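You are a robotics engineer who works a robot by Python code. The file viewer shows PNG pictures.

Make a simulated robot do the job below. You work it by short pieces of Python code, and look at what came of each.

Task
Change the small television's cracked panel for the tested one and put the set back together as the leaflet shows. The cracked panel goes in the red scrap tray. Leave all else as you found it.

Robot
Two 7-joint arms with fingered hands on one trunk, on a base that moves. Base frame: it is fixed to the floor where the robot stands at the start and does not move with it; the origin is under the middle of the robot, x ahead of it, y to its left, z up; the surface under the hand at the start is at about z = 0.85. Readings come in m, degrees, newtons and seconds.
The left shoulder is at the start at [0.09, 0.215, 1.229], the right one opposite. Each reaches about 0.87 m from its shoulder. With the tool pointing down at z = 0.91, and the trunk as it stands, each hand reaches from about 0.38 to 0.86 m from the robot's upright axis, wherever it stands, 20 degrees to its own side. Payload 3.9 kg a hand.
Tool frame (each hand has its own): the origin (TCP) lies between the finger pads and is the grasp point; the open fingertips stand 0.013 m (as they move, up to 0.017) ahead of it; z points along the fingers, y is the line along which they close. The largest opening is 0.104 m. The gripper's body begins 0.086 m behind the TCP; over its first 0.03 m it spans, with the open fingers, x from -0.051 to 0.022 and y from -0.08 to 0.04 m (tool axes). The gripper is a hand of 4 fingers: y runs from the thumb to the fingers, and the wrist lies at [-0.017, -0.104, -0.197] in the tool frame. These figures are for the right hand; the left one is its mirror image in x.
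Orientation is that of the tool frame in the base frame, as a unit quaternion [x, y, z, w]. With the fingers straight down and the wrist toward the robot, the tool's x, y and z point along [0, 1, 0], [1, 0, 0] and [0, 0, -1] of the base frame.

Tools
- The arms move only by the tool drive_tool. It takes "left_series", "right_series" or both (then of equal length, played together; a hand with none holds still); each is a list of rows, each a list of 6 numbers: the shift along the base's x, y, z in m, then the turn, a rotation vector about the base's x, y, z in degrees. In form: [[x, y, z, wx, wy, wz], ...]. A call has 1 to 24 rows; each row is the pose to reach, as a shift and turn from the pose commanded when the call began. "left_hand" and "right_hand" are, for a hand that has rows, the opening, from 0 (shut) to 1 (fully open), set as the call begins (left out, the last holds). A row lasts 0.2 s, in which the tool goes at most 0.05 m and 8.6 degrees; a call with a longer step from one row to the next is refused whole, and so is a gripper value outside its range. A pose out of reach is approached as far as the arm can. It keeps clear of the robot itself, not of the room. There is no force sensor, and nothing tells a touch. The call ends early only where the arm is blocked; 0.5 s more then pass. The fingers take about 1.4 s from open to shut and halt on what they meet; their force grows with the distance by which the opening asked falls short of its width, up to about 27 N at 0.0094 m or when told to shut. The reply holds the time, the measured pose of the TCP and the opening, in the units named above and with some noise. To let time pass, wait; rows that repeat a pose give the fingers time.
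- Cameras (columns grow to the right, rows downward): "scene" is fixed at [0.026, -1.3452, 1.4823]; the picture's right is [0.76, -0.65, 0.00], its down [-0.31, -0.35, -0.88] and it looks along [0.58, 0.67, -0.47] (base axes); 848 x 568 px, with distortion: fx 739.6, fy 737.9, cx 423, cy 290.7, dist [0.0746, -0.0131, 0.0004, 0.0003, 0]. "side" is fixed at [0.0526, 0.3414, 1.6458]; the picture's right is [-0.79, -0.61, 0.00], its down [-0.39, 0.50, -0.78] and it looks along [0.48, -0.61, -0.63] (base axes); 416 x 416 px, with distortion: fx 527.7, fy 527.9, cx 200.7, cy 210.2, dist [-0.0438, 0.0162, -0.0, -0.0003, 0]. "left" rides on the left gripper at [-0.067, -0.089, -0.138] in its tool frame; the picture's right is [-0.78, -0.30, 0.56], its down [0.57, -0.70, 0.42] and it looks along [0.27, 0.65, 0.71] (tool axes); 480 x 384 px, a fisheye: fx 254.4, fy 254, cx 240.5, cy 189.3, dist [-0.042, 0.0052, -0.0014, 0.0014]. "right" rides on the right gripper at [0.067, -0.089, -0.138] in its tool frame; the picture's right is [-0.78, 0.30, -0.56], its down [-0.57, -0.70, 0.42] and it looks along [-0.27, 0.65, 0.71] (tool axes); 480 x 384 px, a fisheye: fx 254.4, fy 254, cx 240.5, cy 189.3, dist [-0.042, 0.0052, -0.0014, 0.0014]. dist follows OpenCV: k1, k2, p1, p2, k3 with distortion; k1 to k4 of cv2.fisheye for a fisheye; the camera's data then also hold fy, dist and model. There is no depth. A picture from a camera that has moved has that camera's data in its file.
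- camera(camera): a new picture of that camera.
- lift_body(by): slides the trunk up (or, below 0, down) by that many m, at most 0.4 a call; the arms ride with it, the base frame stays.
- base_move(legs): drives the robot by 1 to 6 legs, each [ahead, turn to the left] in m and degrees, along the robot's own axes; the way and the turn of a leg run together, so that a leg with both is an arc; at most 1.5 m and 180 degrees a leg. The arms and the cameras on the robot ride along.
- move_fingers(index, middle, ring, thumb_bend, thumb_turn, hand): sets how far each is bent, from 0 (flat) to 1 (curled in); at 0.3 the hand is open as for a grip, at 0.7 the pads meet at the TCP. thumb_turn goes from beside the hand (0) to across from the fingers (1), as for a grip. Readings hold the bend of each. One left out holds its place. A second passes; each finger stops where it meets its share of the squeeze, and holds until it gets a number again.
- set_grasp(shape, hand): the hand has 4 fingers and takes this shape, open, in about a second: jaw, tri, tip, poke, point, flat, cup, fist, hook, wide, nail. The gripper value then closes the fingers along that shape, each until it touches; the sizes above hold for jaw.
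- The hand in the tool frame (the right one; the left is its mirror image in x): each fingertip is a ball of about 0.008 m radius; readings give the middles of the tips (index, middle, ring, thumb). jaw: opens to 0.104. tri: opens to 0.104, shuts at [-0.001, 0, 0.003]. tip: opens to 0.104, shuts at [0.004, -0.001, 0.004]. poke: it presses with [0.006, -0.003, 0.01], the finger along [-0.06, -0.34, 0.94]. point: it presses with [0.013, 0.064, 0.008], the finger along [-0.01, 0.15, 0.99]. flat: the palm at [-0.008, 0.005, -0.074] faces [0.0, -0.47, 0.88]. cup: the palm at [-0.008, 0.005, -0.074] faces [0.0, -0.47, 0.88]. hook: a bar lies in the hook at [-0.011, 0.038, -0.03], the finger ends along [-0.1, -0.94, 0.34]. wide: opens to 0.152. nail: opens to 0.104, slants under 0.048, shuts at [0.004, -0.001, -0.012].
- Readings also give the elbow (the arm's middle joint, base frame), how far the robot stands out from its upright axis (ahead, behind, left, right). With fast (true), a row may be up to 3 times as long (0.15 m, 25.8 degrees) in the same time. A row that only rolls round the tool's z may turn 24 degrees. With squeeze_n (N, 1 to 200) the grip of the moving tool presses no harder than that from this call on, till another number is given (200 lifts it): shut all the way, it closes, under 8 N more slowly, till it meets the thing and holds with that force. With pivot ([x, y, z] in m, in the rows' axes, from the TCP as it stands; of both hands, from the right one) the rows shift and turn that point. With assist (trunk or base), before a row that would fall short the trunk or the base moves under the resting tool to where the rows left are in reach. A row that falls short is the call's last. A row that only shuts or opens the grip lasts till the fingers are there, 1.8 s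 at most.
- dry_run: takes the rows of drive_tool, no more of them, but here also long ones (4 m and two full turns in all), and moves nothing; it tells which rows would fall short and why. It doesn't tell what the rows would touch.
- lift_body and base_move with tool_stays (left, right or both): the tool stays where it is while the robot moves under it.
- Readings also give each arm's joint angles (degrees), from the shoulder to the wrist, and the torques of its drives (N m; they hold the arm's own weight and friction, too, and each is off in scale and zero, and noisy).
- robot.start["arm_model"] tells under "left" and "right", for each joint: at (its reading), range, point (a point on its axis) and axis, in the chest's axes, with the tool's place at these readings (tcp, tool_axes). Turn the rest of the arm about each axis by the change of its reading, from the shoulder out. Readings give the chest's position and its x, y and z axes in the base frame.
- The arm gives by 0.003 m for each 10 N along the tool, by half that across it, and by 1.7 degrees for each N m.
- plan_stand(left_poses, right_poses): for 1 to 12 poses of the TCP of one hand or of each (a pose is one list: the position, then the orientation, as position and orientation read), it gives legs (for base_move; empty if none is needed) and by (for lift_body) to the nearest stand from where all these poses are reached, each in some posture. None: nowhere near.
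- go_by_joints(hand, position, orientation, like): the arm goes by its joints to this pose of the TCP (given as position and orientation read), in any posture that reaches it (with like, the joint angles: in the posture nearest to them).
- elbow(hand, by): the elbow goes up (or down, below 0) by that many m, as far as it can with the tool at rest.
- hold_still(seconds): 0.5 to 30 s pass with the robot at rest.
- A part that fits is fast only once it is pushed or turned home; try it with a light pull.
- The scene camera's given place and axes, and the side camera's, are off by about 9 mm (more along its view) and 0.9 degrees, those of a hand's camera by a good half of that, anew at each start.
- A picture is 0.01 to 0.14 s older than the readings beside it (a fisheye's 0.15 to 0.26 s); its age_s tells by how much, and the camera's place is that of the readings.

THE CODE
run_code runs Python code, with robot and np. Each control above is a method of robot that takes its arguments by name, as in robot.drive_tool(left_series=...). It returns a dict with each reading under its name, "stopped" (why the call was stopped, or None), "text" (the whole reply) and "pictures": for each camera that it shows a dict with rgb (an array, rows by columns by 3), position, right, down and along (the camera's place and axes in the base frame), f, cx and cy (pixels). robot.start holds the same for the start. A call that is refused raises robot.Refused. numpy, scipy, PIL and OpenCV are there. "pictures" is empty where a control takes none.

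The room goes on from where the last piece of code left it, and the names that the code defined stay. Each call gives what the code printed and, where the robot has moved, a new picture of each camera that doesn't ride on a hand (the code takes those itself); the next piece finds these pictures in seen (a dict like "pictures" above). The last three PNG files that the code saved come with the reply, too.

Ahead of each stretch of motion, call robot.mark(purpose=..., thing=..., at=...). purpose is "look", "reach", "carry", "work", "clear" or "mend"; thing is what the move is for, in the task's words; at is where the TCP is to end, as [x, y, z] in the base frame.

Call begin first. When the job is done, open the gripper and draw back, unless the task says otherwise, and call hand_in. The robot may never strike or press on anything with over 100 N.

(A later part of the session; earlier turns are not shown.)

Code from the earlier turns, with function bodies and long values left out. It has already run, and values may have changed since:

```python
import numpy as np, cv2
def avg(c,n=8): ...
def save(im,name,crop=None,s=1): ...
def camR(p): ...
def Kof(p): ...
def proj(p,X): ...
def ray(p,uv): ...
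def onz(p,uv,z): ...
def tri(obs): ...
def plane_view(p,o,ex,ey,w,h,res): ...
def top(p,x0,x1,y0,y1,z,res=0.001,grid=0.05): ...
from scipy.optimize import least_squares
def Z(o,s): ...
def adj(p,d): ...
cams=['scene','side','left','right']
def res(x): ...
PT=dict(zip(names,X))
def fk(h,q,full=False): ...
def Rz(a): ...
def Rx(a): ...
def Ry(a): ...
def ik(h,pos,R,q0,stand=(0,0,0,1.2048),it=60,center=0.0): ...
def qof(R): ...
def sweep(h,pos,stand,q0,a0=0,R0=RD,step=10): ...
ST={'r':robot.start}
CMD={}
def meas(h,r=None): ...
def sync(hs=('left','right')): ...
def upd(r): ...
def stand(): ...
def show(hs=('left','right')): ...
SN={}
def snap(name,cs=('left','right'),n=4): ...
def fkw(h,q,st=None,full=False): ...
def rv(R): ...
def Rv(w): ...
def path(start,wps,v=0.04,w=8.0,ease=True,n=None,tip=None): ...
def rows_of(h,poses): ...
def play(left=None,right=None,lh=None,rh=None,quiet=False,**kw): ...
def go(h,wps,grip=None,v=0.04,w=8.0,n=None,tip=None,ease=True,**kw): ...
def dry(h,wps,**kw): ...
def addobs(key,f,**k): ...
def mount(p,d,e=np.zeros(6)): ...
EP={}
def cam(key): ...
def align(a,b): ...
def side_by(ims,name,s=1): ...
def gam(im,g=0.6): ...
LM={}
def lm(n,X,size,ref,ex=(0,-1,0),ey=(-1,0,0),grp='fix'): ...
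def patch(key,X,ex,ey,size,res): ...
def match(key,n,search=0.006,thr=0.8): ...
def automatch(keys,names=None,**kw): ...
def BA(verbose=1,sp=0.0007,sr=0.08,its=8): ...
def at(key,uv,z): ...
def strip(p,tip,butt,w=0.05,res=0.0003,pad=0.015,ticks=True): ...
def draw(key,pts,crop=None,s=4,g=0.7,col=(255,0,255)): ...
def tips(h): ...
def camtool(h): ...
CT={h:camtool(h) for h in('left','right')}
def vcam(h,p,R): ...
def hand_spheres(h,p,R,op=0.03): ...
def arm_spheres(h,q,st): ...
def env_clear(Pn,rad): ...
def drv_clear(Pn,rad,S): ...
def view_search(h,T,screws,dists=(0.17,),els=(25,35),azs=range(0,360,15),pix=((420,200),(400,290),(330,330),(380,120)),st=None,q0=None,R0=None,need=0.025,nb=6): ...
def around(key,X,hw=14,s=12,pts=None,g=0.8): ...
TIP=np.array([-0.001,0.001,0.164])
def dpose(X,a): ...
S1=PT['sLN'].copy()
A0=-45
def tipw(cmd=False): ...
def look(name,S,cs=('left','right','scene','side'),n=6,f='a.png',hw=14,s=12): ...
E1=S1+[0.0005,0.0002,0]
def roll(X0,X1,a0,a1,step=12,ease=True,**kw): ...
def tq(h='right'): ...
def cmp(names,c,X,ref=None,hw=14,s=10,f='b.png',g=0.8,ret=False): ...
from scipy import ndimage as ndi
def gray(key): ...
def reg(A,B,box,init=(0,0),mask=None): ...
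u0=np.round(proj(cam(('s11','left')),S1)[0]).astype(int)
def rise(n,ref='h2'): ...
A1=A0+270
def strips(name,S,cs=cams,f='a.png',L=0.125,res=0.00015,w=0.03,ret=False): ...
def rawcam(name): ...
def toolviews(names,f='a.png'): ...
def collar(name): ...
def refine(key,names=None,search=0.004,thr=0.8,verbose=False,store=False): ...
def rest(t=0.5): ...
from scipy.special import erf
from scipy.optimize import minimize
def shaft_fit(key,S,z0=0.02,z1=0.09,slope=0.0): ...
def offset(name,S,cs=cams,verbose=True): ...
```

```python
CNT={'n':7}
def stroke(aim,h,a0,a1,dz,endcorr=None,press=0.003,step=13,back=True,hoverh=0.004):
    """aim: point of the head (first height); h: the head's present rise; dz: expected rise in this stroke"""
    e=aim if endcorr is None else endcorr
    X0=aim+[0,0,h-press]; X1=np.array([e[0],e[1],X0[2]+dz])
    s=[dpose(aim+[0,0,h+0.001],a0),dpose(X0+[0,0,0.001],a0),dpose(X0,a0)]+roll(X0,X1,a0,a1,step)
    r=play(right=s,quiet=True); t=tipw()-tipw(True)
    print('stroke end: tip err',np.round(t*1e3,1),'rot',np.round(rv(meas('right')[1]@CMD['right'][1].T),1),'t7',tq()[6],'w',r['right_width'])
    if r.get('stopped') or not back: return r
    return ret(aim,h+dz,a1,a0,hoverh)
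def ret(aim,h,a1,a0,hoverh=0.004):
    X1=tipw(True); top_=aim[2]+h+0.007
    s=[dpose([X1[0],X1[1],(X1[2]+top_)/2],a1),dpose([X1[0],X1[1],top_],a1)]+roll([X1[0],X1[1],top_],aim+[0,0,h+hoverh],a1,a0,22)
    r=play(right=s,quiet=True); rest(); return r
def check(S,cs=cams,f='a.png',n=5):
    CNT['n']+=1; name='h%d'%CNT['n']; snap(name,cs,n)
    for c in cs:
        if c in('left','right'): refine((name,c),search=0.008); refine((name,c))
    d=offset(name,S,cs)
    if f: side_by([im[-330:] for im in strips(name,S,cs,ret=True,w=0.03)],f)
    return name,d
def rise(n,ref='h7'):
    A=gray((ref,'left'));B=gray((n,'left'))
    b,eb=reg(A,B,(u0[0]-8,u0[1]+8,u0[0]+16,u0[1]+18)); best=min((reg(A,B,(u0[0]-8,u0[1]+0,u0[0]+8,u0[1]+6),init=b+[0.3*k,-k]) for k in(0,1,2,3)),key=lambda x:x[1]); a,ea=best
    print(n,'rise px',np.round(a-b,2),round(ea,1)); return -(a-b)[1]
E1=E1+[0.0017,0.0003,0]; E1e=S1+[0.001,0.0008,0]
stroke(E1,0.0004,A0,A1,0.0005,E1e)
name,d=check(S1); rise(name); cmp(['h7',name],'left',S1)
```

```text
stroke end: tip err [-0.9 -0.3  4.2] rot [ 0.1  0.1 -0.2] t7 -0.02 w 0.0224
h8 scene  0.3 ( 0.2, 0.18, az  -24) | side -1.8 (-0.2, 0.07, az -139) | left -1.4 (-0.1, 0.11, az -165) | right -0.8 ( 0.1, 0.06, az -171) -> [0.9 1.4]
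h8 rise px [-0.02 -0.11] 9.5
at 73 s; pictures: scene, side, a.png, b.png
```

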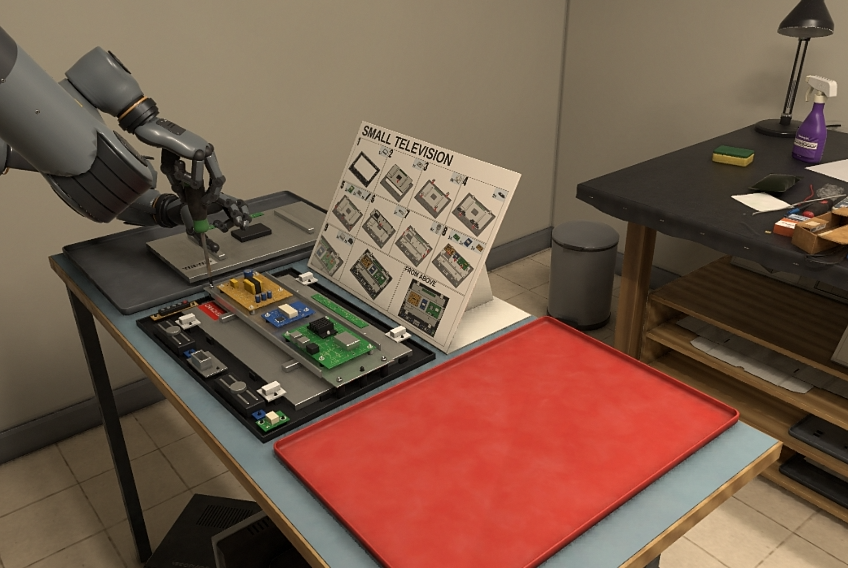

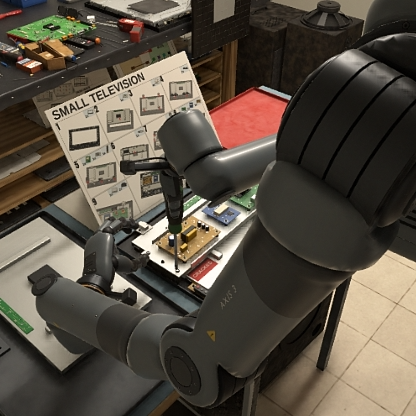

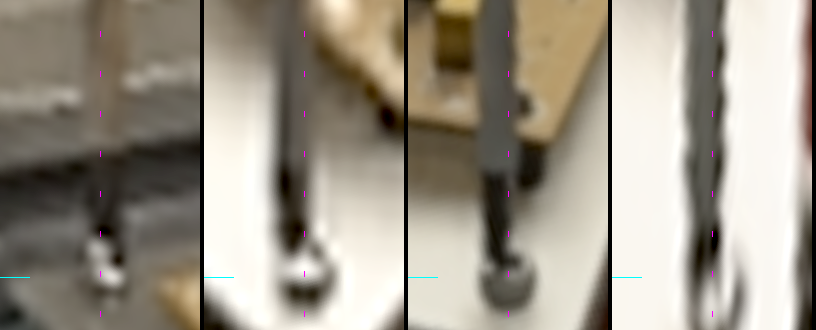

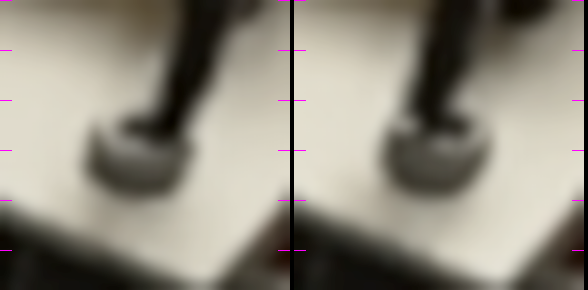

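```python
def aligned(names,f='a.png',hw=11,s=14,ref='h7'):
    A=gray((ref,'left')); ims=[]
    for n in names:
        B=gray((n,'left')); b,eb=reg(A,B,(u0[0]-8,u0[1]+8,u0[0]+16,u0[1]+18))
        g_=(np.arange((2*hw+1)*s)+.5)/s-.5-hw; U,V=np.meshgrid(u0[0]+g_+b[0],u0[1]-2+g_+b[1])
        im=gam(cv2.remap(SN[n,'left']['rgb'],U.astype(np.float32),V.astype(np.float32),cv2.INTER_LANCZOS4),0.8).copy()
        for y in range(0,im.shape[0],2*s): im[y,::6]=(255,0,255)
        ims.append(im)
        prof=ndi.map_coordinates(B,[u0[1]+np.arange(0,8,0.1)+b[1],np.full(80,u0[0]-0.5+b[0])],order=3); gq=np.gradient(prof); k=gq.argmax(); w_=np.clip(gq-0.4*gq.max(),0,None)*(np.abs(np.arange(80)-k)<20)
        print(n,'lower edge',round((w_*np.arange(80)).sum()/w_.sum()/10,2))
    side_by(ims,f)
aligned(['s11','h2','h5','h7','h8'])
```

```text
s11 lower edge 4.75
h2 lower edge 4.84
h5 lower edge 4.36
h7 lower edge 4.52
h8 lower edge 4.52
at 73 s; pictures: a.png
```

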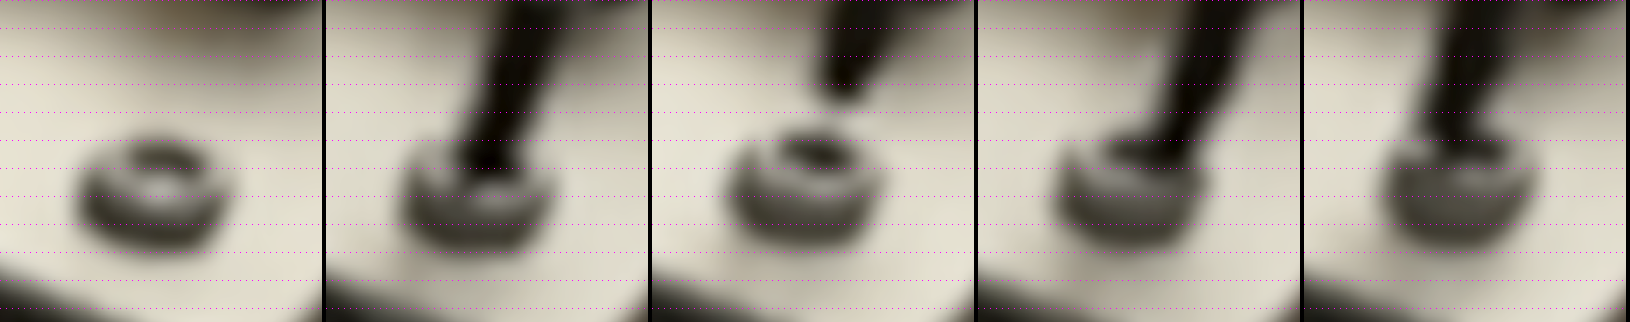

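```python
E1=E1-(d-[0,-0.0004,0]); h=0.0008
play(right=[dpose(E1+[0,0,h+0.002],A0),dpose(E1+[0,0,h-0.001],A0),dpose(E1+[0,0,h-0.003],A0)]); rest(); show(('right',))
n1,d=check(S1,f=None)
play(right=roll(E1+[0,0,h-0.003],E1*[1,1,1]+[0,0,h-0.0025],A0,A1,13)); rest(); show(('right',))
n2,d=check(S1,f=None)
ret(E1,h+0.0005,A1,A0,0.007)
n3,d=check(S1,f=None)
aligned(['s11','h3',n1,n2,n3])
side_by([strips(n,S1,['left'],ret=True,w=0.03)[0] for n in('h2','h3','h4',n1,n2,n3)],'b.png')
```

```text
right [ 0.5378 -0.213   1.0474] w 0.0213 q [29.5, 16.2, -67.6, 101.8, -0.8, -113.2, 113.6]  err mm [1.5 0.8 3.6] deg [-0.21 -0.09  0.18]
t 73.6 stand [ 0.0791 -0.2009 -0.063   1.4458]
right [ 0.5375 -0.2132  1.0474] w 0.0213 q [29.4, 16.3, -67.6, 101.9, -0.8, -113.2, 113.6]  err mm [1.2 0.6 3.6] deg [-0.17 -0.19  0.18]
t 74.1 stand [ 0.0791 -0.201  -0.063   1.4457]
h9 scene  0.3 (-0.2, 0.13, az  -24) | side -0.0 (-0.2, 0.10, az -139) | left  0.3 (-0.4, 0.11, az -165) | right  0.4 ( 0.2, 0.06, az -171) -> [-0.1 -0.5]
right [ 0.5372 -0.2144  1.0485] w 0.0214 q [78.7, 17.7, -93.4, 79.1, 102.6, -99.1, -148.5]  err mm [-0.5  0.8  4.2] deg [-0.09 -0.21 -0.28]
t 78.8 stand [ 0.0791 -0.2007 -0.063   1.4459]
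right [ 0.5372 -0.2144  1.0486] w 0.0214 q [78.7, 17.6, -93.5, 79.1, 102.5, -99.1, -148.5]  err mm [-0.5  0.8  4.3] deg [-0.24 -0.27 -0.18]
t 79.4 stand [ 0.0791 -0.2009 -0.063   1.4459]
h10 scene  0.4 (-0.2, 0.17, az  -24) | side -0.2 (-0.2, 0.07, az -139) | left -0.1 (-0.4, 0.09, az -165) | right -1.2 ( 0.1, 0.30, az   99) -> [ 0.3 -0.9]
h11 scene -3.5 ( 1.0, 0.21, az  -24) | side  1.2 (-0.6, 0.09, az -139) | left  2.8 (-0.7, 0.11, az -165) | right  2.8 (-0.3, 0.04, az -171) -> [-3.2  1.5]
s11 lower edge 4.75
h3 lower edge 4.76
h9 lower edge 4.59
h10 lower edge 4.6
h11 lower edge 4.64
at 84 s; pictures: scene, side, a.png, b.png
```

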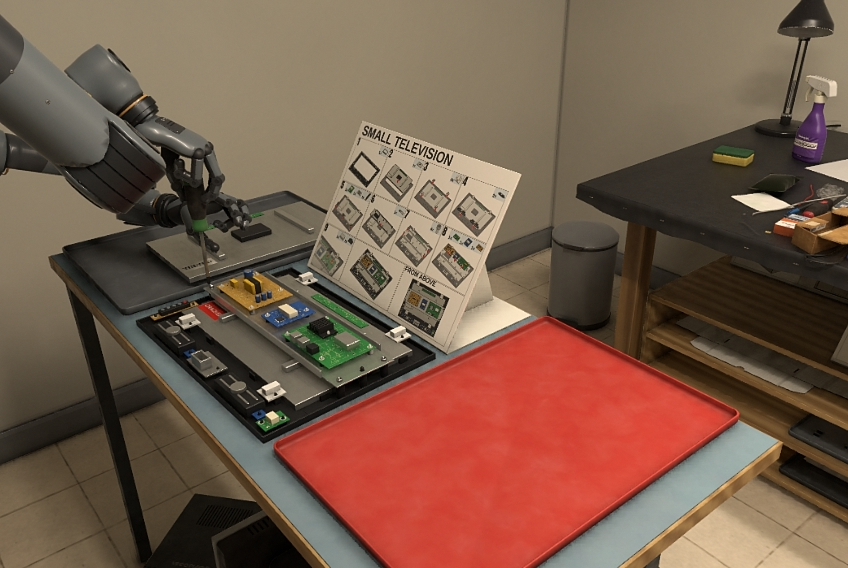

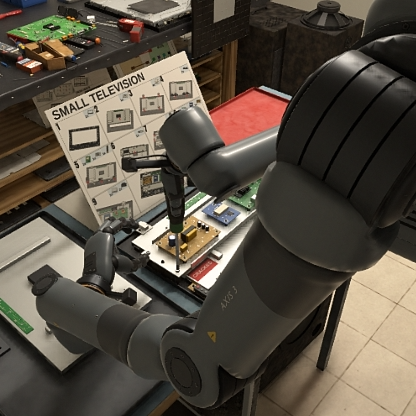

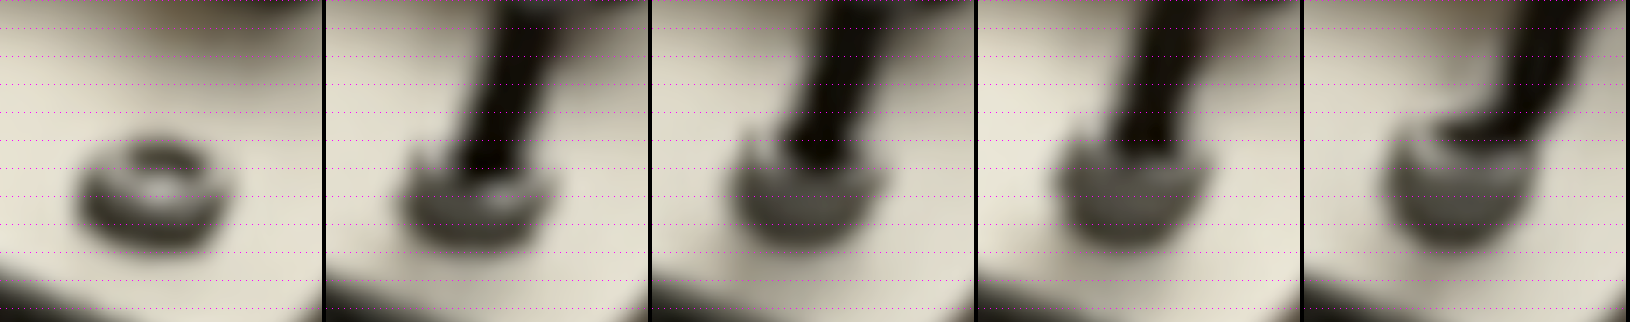

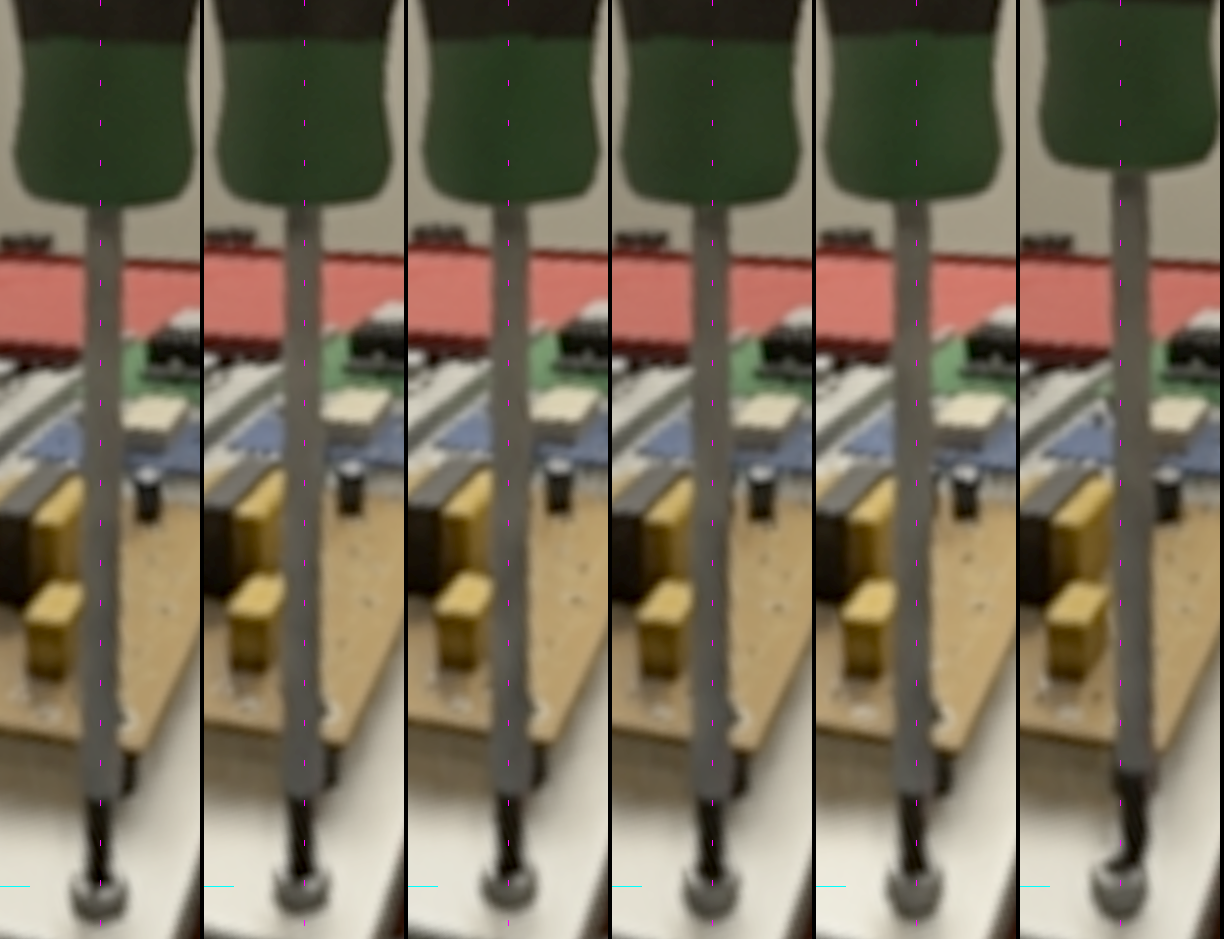

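```python
def ret(aim,h,a1,a0,hoverh=0.0085,toph=0.011):
    X1=tipw(True); top_=aim[2]+h+toph
    s=[dpose([X1[0],X1[1],X1[2]+0.005],a1),dpose([X1[0],X1[1],top_],a1)]+roll([X1[0],X1[1],top_],aim+[0,0,h+hoverh],a1,a0,22)
    r=play(right=s,quiet=True); rest(); return r
def stroke(aim,h,a0,a1,dz,e,press=0.0015,step=13):
    X0=aim+[0,0,h-press]; X1=np.array([e[0],e[1],X0[2]+dz])
    s=[dpose(aim+[0,0,h+0.006],a0),dpose(aim+[0,0,h+0.003],a0),dpose(X0+[0,0,0.001],a0),dpose(X0,a0)]
    play(right=s,quiet=True)
    r=play(right=roll(X0,X1,a0,a1,step),quiet=True); t=tipw()-tipw(True)
    print('  stroke end: tip err',np.round(t*1e3,1),'contact',round((tipw()[2]-aim[2])*1e3,1),'rot',np.round(rv(meas('right')[1]@CMD['right'][1].T),1),'t7',tq()[6],'w',r['right_width'])
    return r
B0=np.array([0,-0.0004,0]); h=0.0016; E1e=S1+[0.0005,0.001,0]; names_=[]; NS={'LN':3}
for k in range(3):
    E1=E1-(d-B0); print('aim',np.round((E1-S1)*1e3,1))
    r=stroke(E1,h,A0,A1,0.00053,E1e); h+=0.00053; NS['LN']+=1
    if r.get('stopped'): break
    ret(E1,h,A1,A0); n,d=check(S1,f=None); names_.append(n)
    if np.linalg.norm(d)>0.0045: break
aligned(['s11']+names_,hw=13,s=12)
```

```text
aim [ 4.4 -3.3  0. ]
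  stroke end: tip err [-0.5  0.8  7.1] contact 7.7 rot [-0.   0.3 -0.2] t7 -0.1 w 0.021
h12 scene  2.0 ( 0.4, 0.24, az  -24) | side -4.3 ( 0.6, 0.10, az -139) | left -4.1 ( 0.6, 0.11, az -165) | right -3.4 ( 0.4, 0.10, az -172) -> [3.4 2.7]
aim [ 1.1 -6.4  0. ]
  stroke end: tip err [-1.5  0.9  3.9] contact 5.0 rot [ 0.   0.4 -0.5] t7 0.04 w 0.0208
h13 scene  1.5 ( 1.0, 0.22, az  -24) | side  0.8 ( 0.0, 0.12, az -139) | left -0.7 ( 0.4, 0.11, az -165) | right -0.8 ( 0.6, 0.06, az -170) -> [ 1.  -1.6]
aim [ 0.  -5.2  0. ]
  stroke end: tip err [-0.4 -0.3  3.7] contact 5.4 rot [-0.1  0.1 -0.3] t7 0.01 w 0.0213
h14 scene -0.3 ( 0.8, 0.14, az  -24) | side  2.6 (-0.9, 0.14, az -139) | left  1.6 (-0.4, 0.11, az -165) | right  1.6 ( 0.1, 0.05, az -170) -> [-1.2 -2.1]
s11 lower edge 4.75
h12 lower edge 4.49
h13 lower edge 4.46
h14 lower edge 4.38
at 115 s; pictures: scene, side, a.png
```

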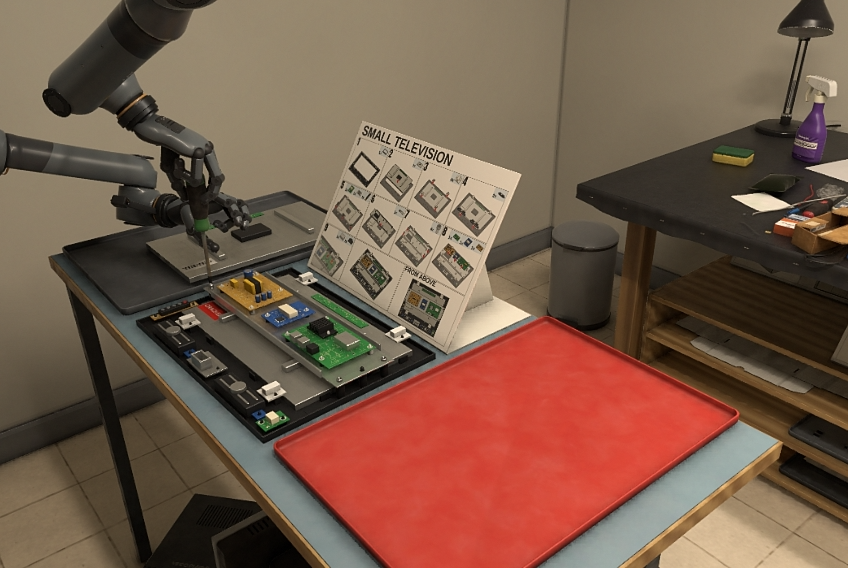

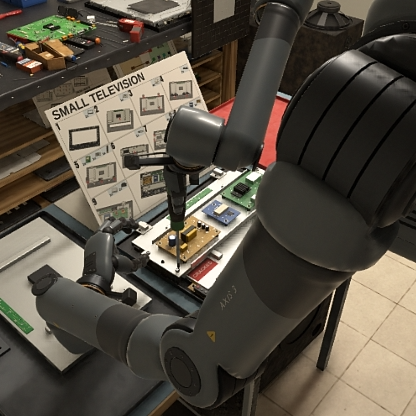

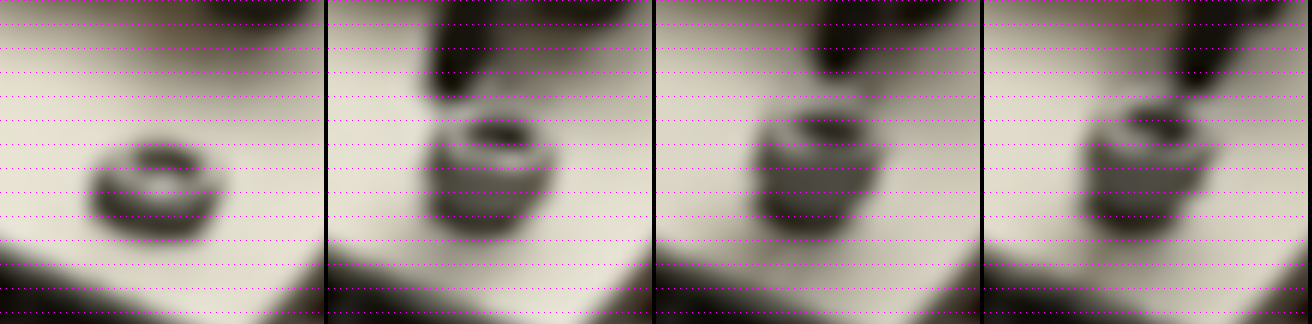

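```python
def tip_in_tool(n,S=S1,cs=cams):
    d=offset(n,S,cs,False)-B0; pc,Rc=SN[n,'right']['cmd']; pm,Rm=meas('right',SN[n,'right']['rd'])
    q=cam((n,'right')); Rv_=camR(q)@CT['right'][1].T; pv=q['position']-Rv_@CT['right'][0]
    out=[]
    for p,R in((pc,Rc),(pm,Rm),(pv,Rv_)):
        t=S+d; t[2]=(p+R@TIP)[2]; out.append(np.round((R.T@(t-p))[:2]*1e3,1))
    return out
for n in ['h7','h8','h9','h10','h11','h12','h13','h14']:
    rd=SN[n,'right']['rd']; print(n,tip_in_tool(n),np.round(np.array(rd['right_fingertips'])[[0,1,3]]*1e3,1).tolist(),rd['right_joint angles'])
toolviews(['h7','h8','h9','h11'],'a.png'); toolviews(['h10','h12','h13','h14'],'b.png')
```

```text
h7 [array([-2.9, -0.2]), array([-2., -0.]), array([-1.8, -0. ])] [[7.0, 17.8, 2.7], [-10.9, 20.0, 3.0], [-0.1, -18.6, 1.7]] [25.6, 13.5, -64.4, 101.2, -6.2, -113.5, 109.1]
h8 [array([-0.9, -0.8]), array([-1.8, -1.5]), array([-0.7, -0.9])] [[8.2, 16.9, 3.0], [-9.9, 19.2, 2.9], [1.3, -19.4, 2.0]] [29.7, 16.1, -67.4, 102.2, -0.4, -113.9, 113.4]
h9 [array([-1.1, -0.8]), array([-2.4, -2.1]), array([-2.7, -0.7])] [[8.2, 16.9, 3.0], [-9.9, 19.2, 2.9], [-0.3, -19.2, 1.4]] [29.4, 16.3, -67.6, 101.9, -0.8, -113.2, 113.6]
h10 [array([-2.3,  1.1]), array([-2.4,  1.4]), array([-3., -0.])] [[8.2, 16.9, 3.0], [-9.9, 19.2, 2.9], [-0.3, -19.2, 1.4]] [78.7, 17.6, -93.5, 79.1, 102.5, -99.1, -148.5]
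h11 [array([-1.8, -4.4]), array([-2.4, -3. ]), array([-2.3, -3.2])] [[7.6, 17.0, 4.1], [-9.9, 19.2, 2.9], [-0.3, -19.2, 1.4]] [32.9, 18.7, -69.8, 104.3, 4.5, -114.5, 117.2]
h12 [array([ 2.8, -4.3]), array([ 0.9, -5.2]), array([ 2.2, -4.6])] [[8.7, 17.1, 4.1], [-9.9, 19.2, 2.9], [1.3, -19.0, 2.7]] [39.8, 22.9, -75.0, 106.3, 13.4, -113.6, 124.3]
h13 [array([ 2.7, -2.7]), array([ 1.5, -2.2]), array([ 2.2, -3. ])] [[7.5, 16.4, 3.2], [-10.6, 18.7, 4.1], [-1.0, -19.8, 2.3]] [82.1, 28.9, -108.2, 113.9, 53.0, -92.7, 156.8]
h14 [array([ 0.6, -2.4]), array([ 0.5, -1.6]), array([ 0.5, -0.9])] [[8.7, 17.3, 4.5], [-11.1, 17.4, 2.8], [0.3, -17.7, 1.9]] [82.4, 28.9, -108.3, 114.1, 53.4, -92.2, 157.0]
at 115 s; pictures: a.png, b.png
```

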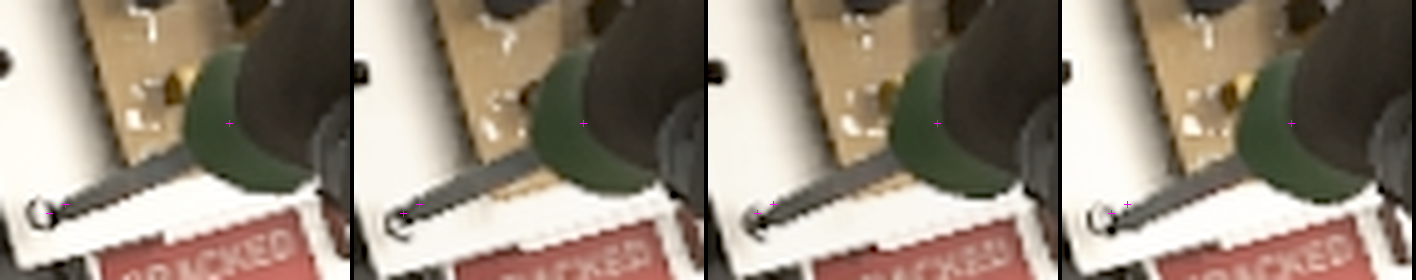

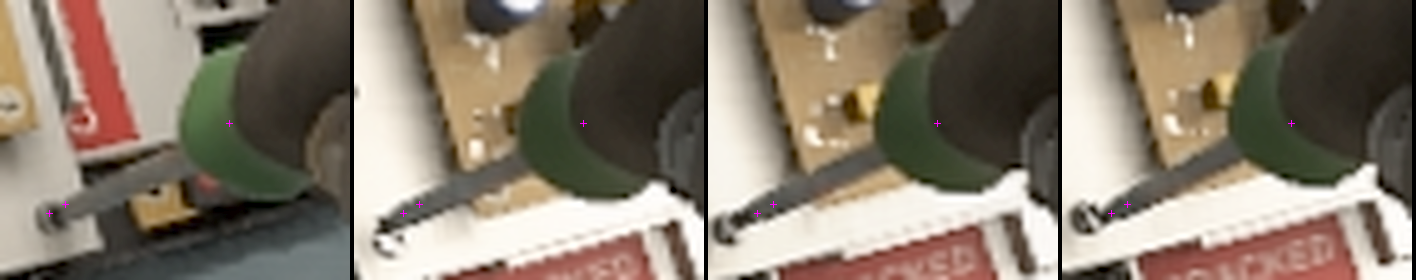

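```python
def handle_view(n,c,res=0.0003):
    pm,Rm=meas('right',SN[n,c]['rd']); return strip(cam((n,c)),pm+Rm@[0,0,0.08],pm+Rm@[0,0,-0.06],w=0.09,res=res,pad=0.0)[0]
side_by([handle_view(n,'left') for n in('h2','h7','h9','h12','h14')],'a.png')
side_by([handle_view(n,'scene') for n in('h2','h7','h9','h12','h14')],'b.png')
```

```text
at 115 s; pictures: a.png, b.png
```

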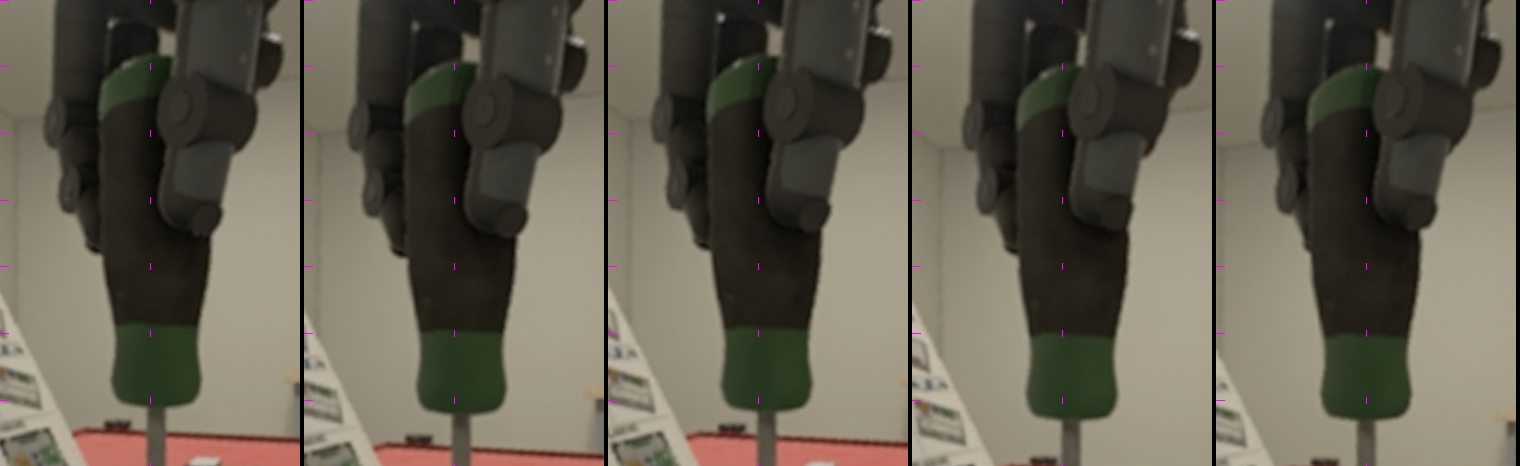

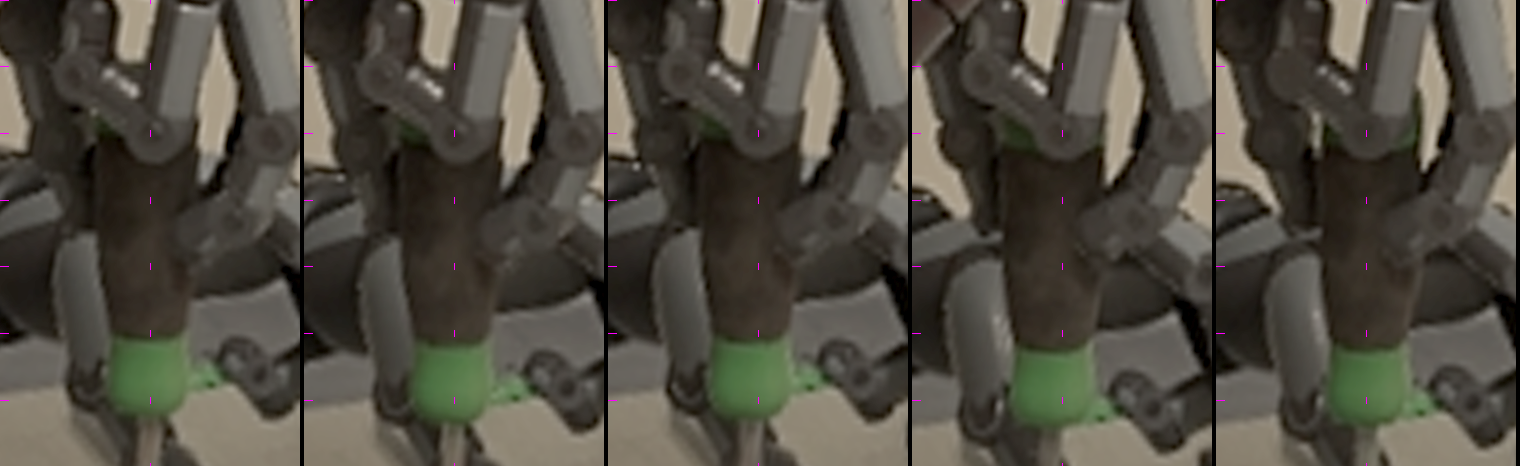

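```python
def fix_tip(d,S):
    """put the seen offset into TIP (tool frame)"""
    global TIP
    p,R=CMD['right']; t=S+d-B0; t[2]=(p+R@TIP)[2]; TIP=R.T@(t-p); return np.round(TIP*1e3,1)
print(fix_tip(d,S1)); TIP[2]=0.1665; h=0.003
robot.mark(purpose='mend',thing='screwdriver',at=(dpose(S1,A0)[0]-[0,0,0.025]).tolist())
play(right=[dpose(S1+[0,0,h+0.005],A0),dpose(S1+[0,0,h+0.002],A0),dpose(S1+[0,0,h-0.001],A0),dpose(S1+[0,0,h-0.0015],A0)]); rest()
n,d=check(S1); print('contact',(tipw()[2]-S1[2]-h)*1e3); aligned(['h14',n],'b.png',hw=13,s=12)
```

```text
[  0.6  -2.4 164. ]
right [ 0.5365 -0.2153  1.0531] w 0.0218 q [81.8, 28.1, -108.6, 112.8, 52.9, -91.9, 156.8]  err mm [0.2 0.7 3.1] deg [ 0.21  0.09 -0.08]
t 116.0 stand [ 0.0804 -0.2011 -0.063   1.4453]
h15 scene  0.4 ( 0.9, 0.23, az  -24) | side -0.1 (-0.1, 0.10, az -139) | left -0.3 (-0.5, 0.11, az -165) | right -0.1 (-0.4, 0.04, az -170) -> [ 0.3 -0.2]
contact 1.6226494259845596
h14 lower edge 4.38
h15 lower edge 4.45
at 116 s; pictures: scene, side, a.png, b.png
```

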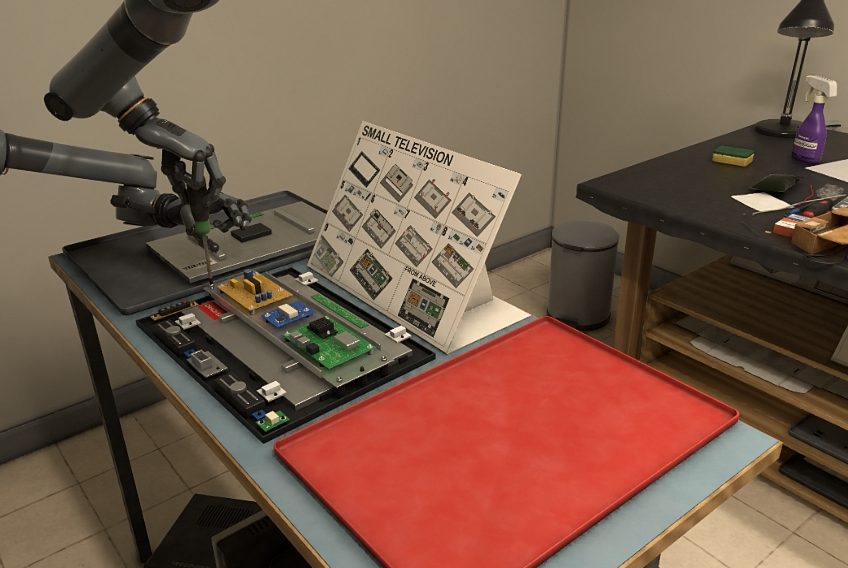

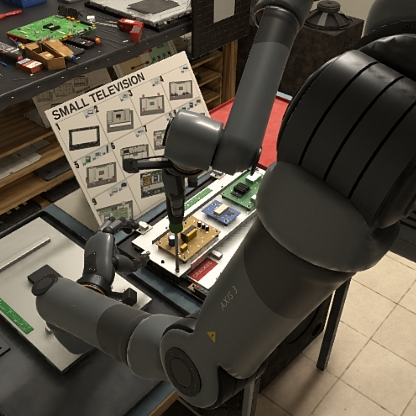

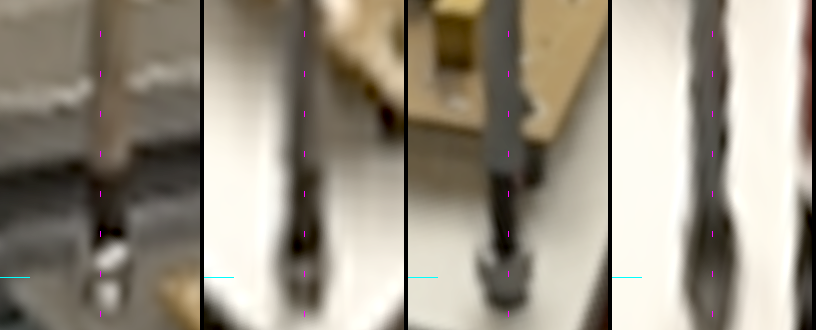

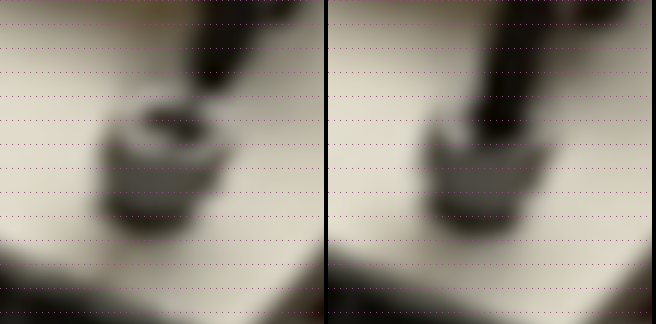

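```python
pc,Rc=CMD['right']; 
tgt=np.r_[(S1-Rc@np.array([-0.0005,-0.0005,0]))[:2],pc[2]-0.016]
s=[(pc,Rc)]+path((pc,Rc),[(tgt,Rc)],v=0.003)
r=play(right=s,rh=0.0,squeeze_n=4); rest(); show(('right',)); print(np.round(np.array(ST['r']['right_fingertips'])*1e3,1).tolist())
snap('g1',cams,4); refine(('g1','left'),search=0.008)
side_by([handle_view('h15','left'),handle_view('g1','left'),handle_view('h15','scene'),handle_view('g1','scene'),handle_view('g1','side')],'a.png',1)
offset('g1',S1,['scene','side','left'])
```

```text
right [ 0.5386 -0.2142  1.048 ] w 0.0258 q [81.2, 26.6, -108.9, 110.9, 52.2, -92.4, 156.8]  err mm [ 2.9 -0.4 14. ] deg [-0.48 -0.94 -0.18]
t 118.3 stand [ 0.0767 -0.2019 -0.0745  1.4453]
right [ 0.5386 -0.2142  1.0479] w 0.0256 q [81.2, 26.6, -108.9, 110.9, 52.2, -92.5, 156.8]  err mm [ 2.9 -0.4 13.9] deg [-0.48 -0.94 -0.18]
t 118.8 stand [ 0.0768 -0.2019 -0.0688  1.4451]
[[8.6, 15.3, 3.5], [-10.3, 16.0, 0.6], [-29.6, -4.5, -62.3], [0.2, -21.5, 3.0]]
g1 scene  0.4 ( 0.1, 0.16, az  -24) | side -0.2 (-1.0, 0.10, az -139) | left -0.4 (-0.6, 0.11, az -164) -> [ 0.4 -0.1]
at 119 s; pictures: scene, side, a.png
```

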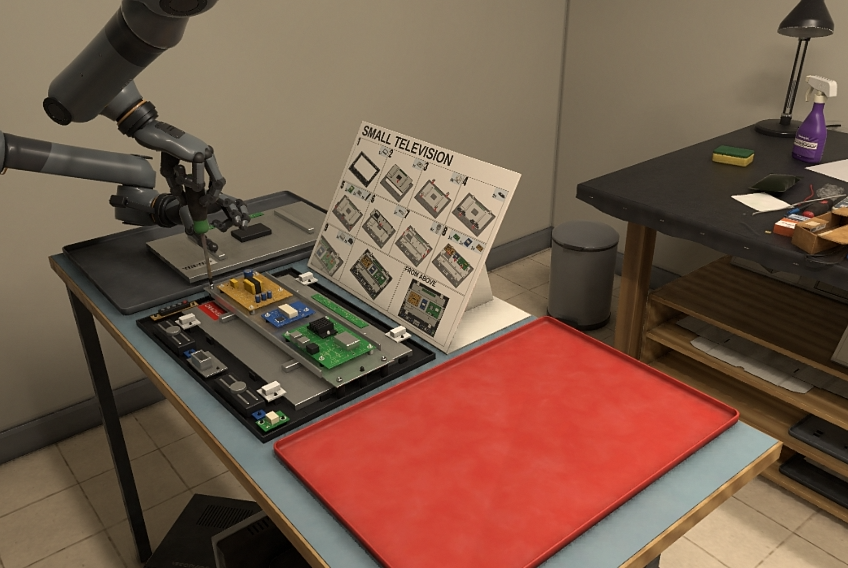

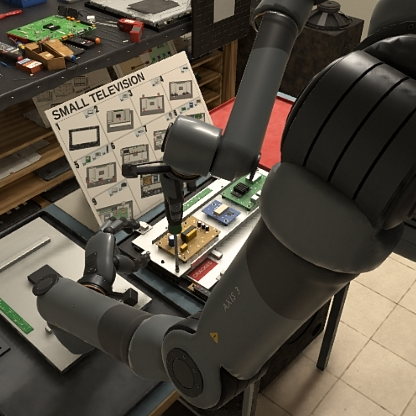

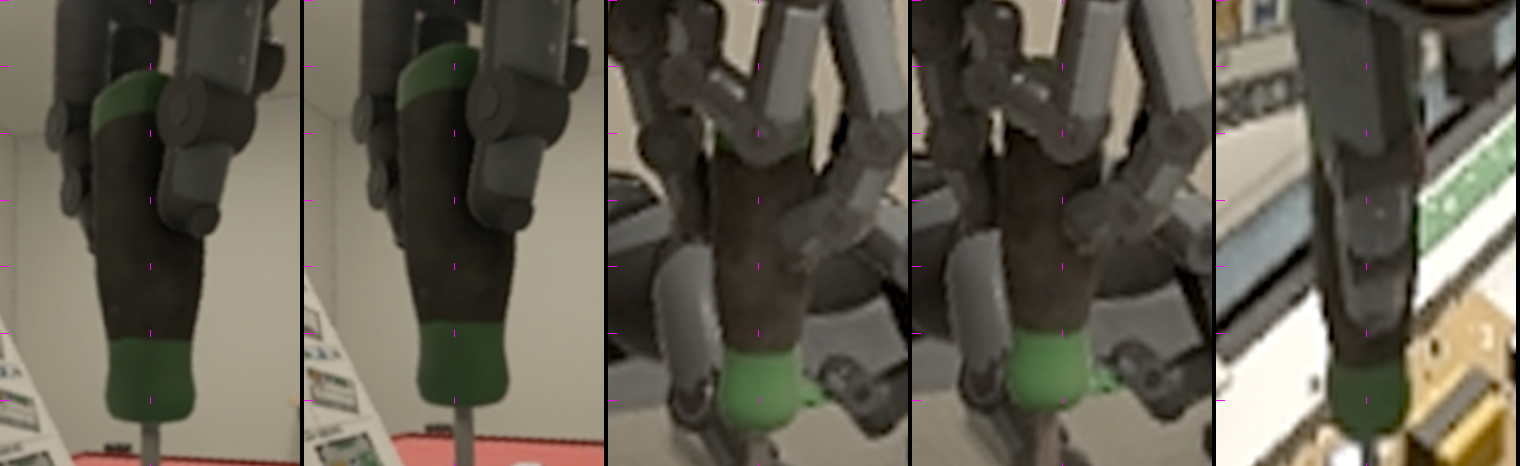

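```python
pc,Rc=CMD['right']; tgt=pc+[0,0,0.0135]
r=play(right=path((pc,Rc),[(tgt,Rc)],v=0.005),rh=0.0,squeeze_n=200); rest(); show(('right',)); print(np.round(np.array(ST['r']['right_fingertips'])*1e3,1).tolist())
n,d=check(S1,f='b.png')
side_by([handle_view('h15','left'),handle_view(n,'left'),handle_view('h15','scene'),handle_view(n,'scene'),handle_view(n,'side')],'a.png',1)
```

```text
right [ 0.537  -0.2139  1.0487] w 0.0197 q [81.3, 27.3, -108.4, 111.9, 52.8, -92.7, 156.6]  err mm [ 1.3 -0.1  1.2] deg [-0.32 -0.13  0.03]
t 119.8 stand [ 0.0804 -0.2012 -0.0573  1.4438]
right [ 0.5369 -0.2145  1.0486] w 0.02 q [81.3, 27.3, -108.4, 111.9, 52.7, -92.7, 156.6]  err mm [ 1.2 -0.7  1.1] deg [-0.32 -0.13  0.03]
t 120.3 stand [ 0.0802 -0.2012 -0.063   1.444 ]
[[8.3, 15.8, 3.3], [-11.3, 16.3, 0.7], [-29.7, -4.1, -64.3], [0.6, -19.9, 3.6]]
h16 scene -0.0 ( 0.2, 0.17, az  -24) | side -0.4 (-0.2, 0.08, az -139) | left -0.0 (-0.4, 0.11, az -165) | right  0.1 (-0.3, 0.05, az -171) -> [0.  0.2]
at 120 s; pictures: scene, side, b.png, a.png
```

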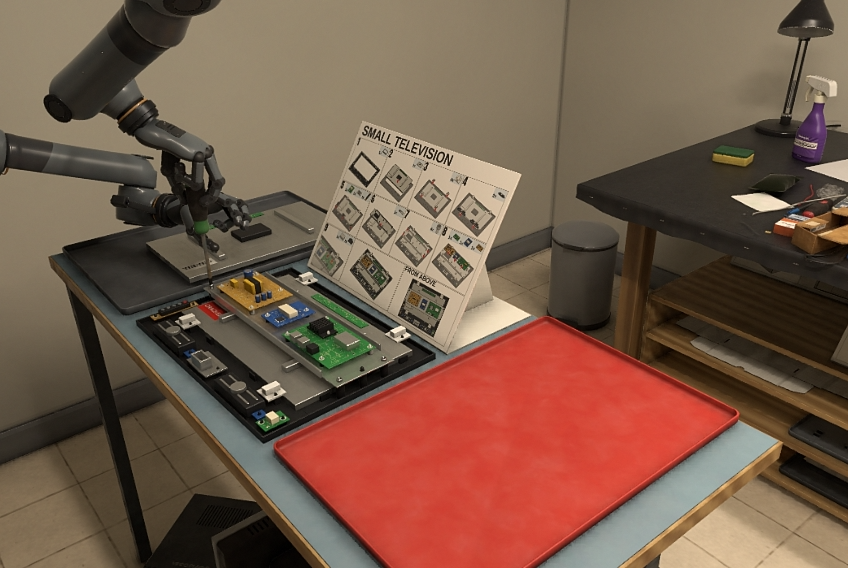

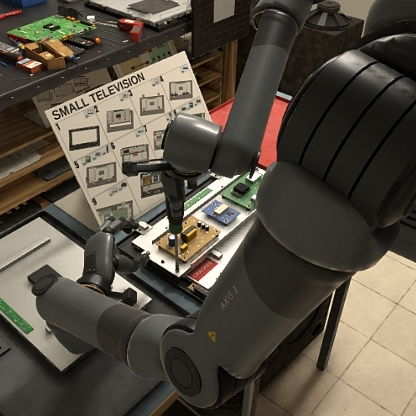

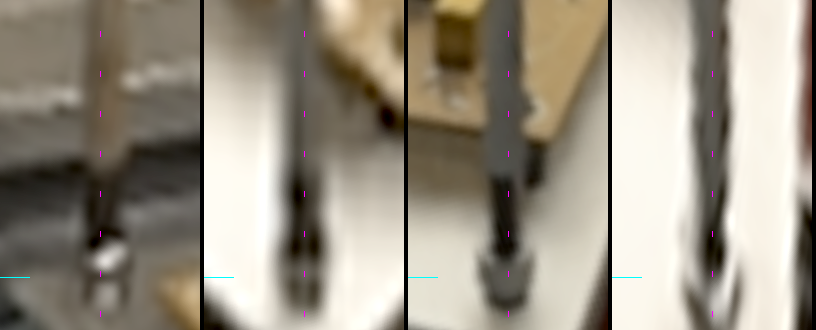

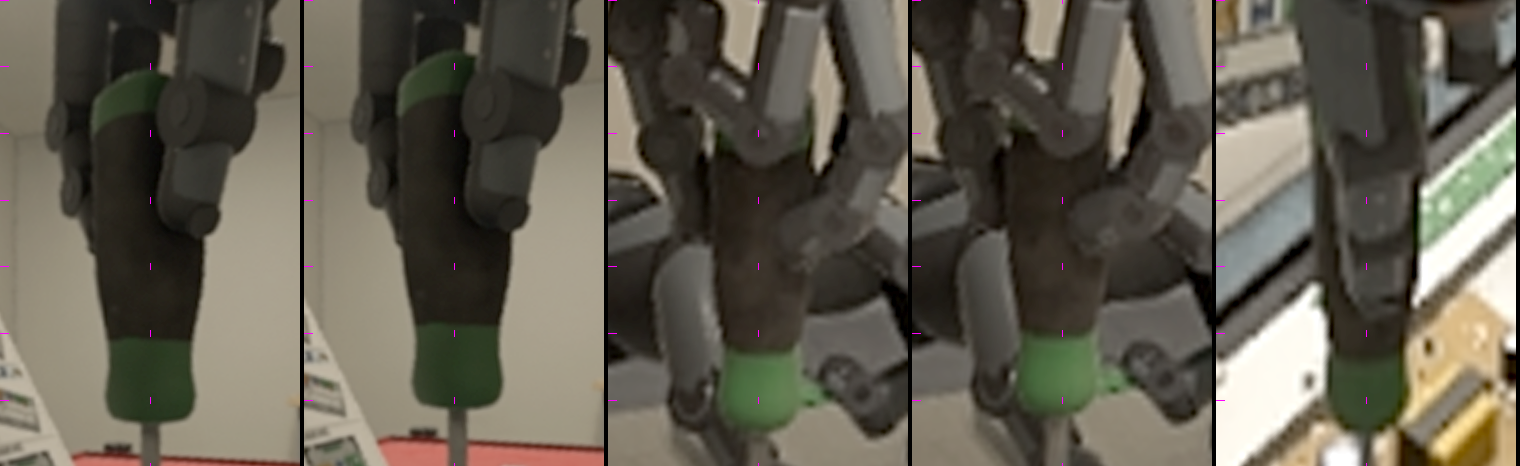

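```python
def collar_z(name,S,c='scene',zr=(0.085,0.16)):
    p=cam((name,c)); v=S-p['position']; ex=np.cross([0,0,-1.],v); ex/=np.linalg.norm(ex)
    zs=np.arange(zr[0],zr[1],0.0002); xs=np.arange(-0.005,0.0051,0.001)
    Xg=S+zs[:,None,None]*np.array([0,0,1.])+xs[None,:,None]*ex; m=proj(p,Xg.reshape(-1,3)).reshape(len(zs),len(xs),2).astype(np.float32)
    I=cv2.remap(p['rgb'].astype(np.float32),m[...,0],m[...,1],cv2.INTER_CUBIC).mean(1); g=I[:,1]-I[:,0]
    k=ndi.uniform_filter1d(g,80).argmax(); mx=np.median(g[max(0,k-30):k+30]); lo=k; hi=k; th=(mx-8)/2
    while lo>0 and g[lo]>th: lo-=1
    while hi<len(g)-1 and g[hi]>th: hi+=1
    return (zs[lo]+zs[hi])/2,zs[hi]-zs[lo]
for n_ in ['h2','h3','h4','h9','h10','h15','h16','h7','h8','h11','h12','h13','h14']:
    d_=offset(n_,S1,verbose=False); cz,w_=collar_z(n_,S1+d_); print(n_,round(cz*1e3,1),round(w_*1e3,1),'tcp-collar',round((SN[n_,'scene']['rd']['right_position'][2]-S1[2]-cz)*1e3,1),'cmd',round((SN[n_,'right']['cmd'][0][2]-S1[2]-cz)*1e3,1))
```

```text
h2 112.4 21.6 tcp-collar 51.7 cmd 48.6
h3 111.1 21.0 tcp-collar 51.1 cmd 49.9
h4 112.2 21.6 tcp-collar 52.0 cmd 48.8
h9 112.6 21.6 tcp-collar 52.8 cmd 49.2
h10 113.5 21.4 tcp-collar 53.1 cmd 48.8
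h15 113.9 21.0 tcp-collar 57.2 cmd 54.1
h16 114.4 22.0 tcp-collar 52.2 cmd 51.1
h7 114.9 21.8 tcp-collar 53.8 cmd 53.1
h8 115.7 21.4 tcp-collar 53.2 cmd 53.2
h11 117.8 21.2 tcp-collar 54.1 cmd 54.5
h12 117.5 21.4 tcp-collar 57.3 cmd 57.1
h13 118.0 21.2 tcp-collar 57.4 cmd 57.2
h14 118.8 21.6 tcp-collar 56.2 cmd 56.9
at 120 s; pictures: none, as the robot has not moved
```

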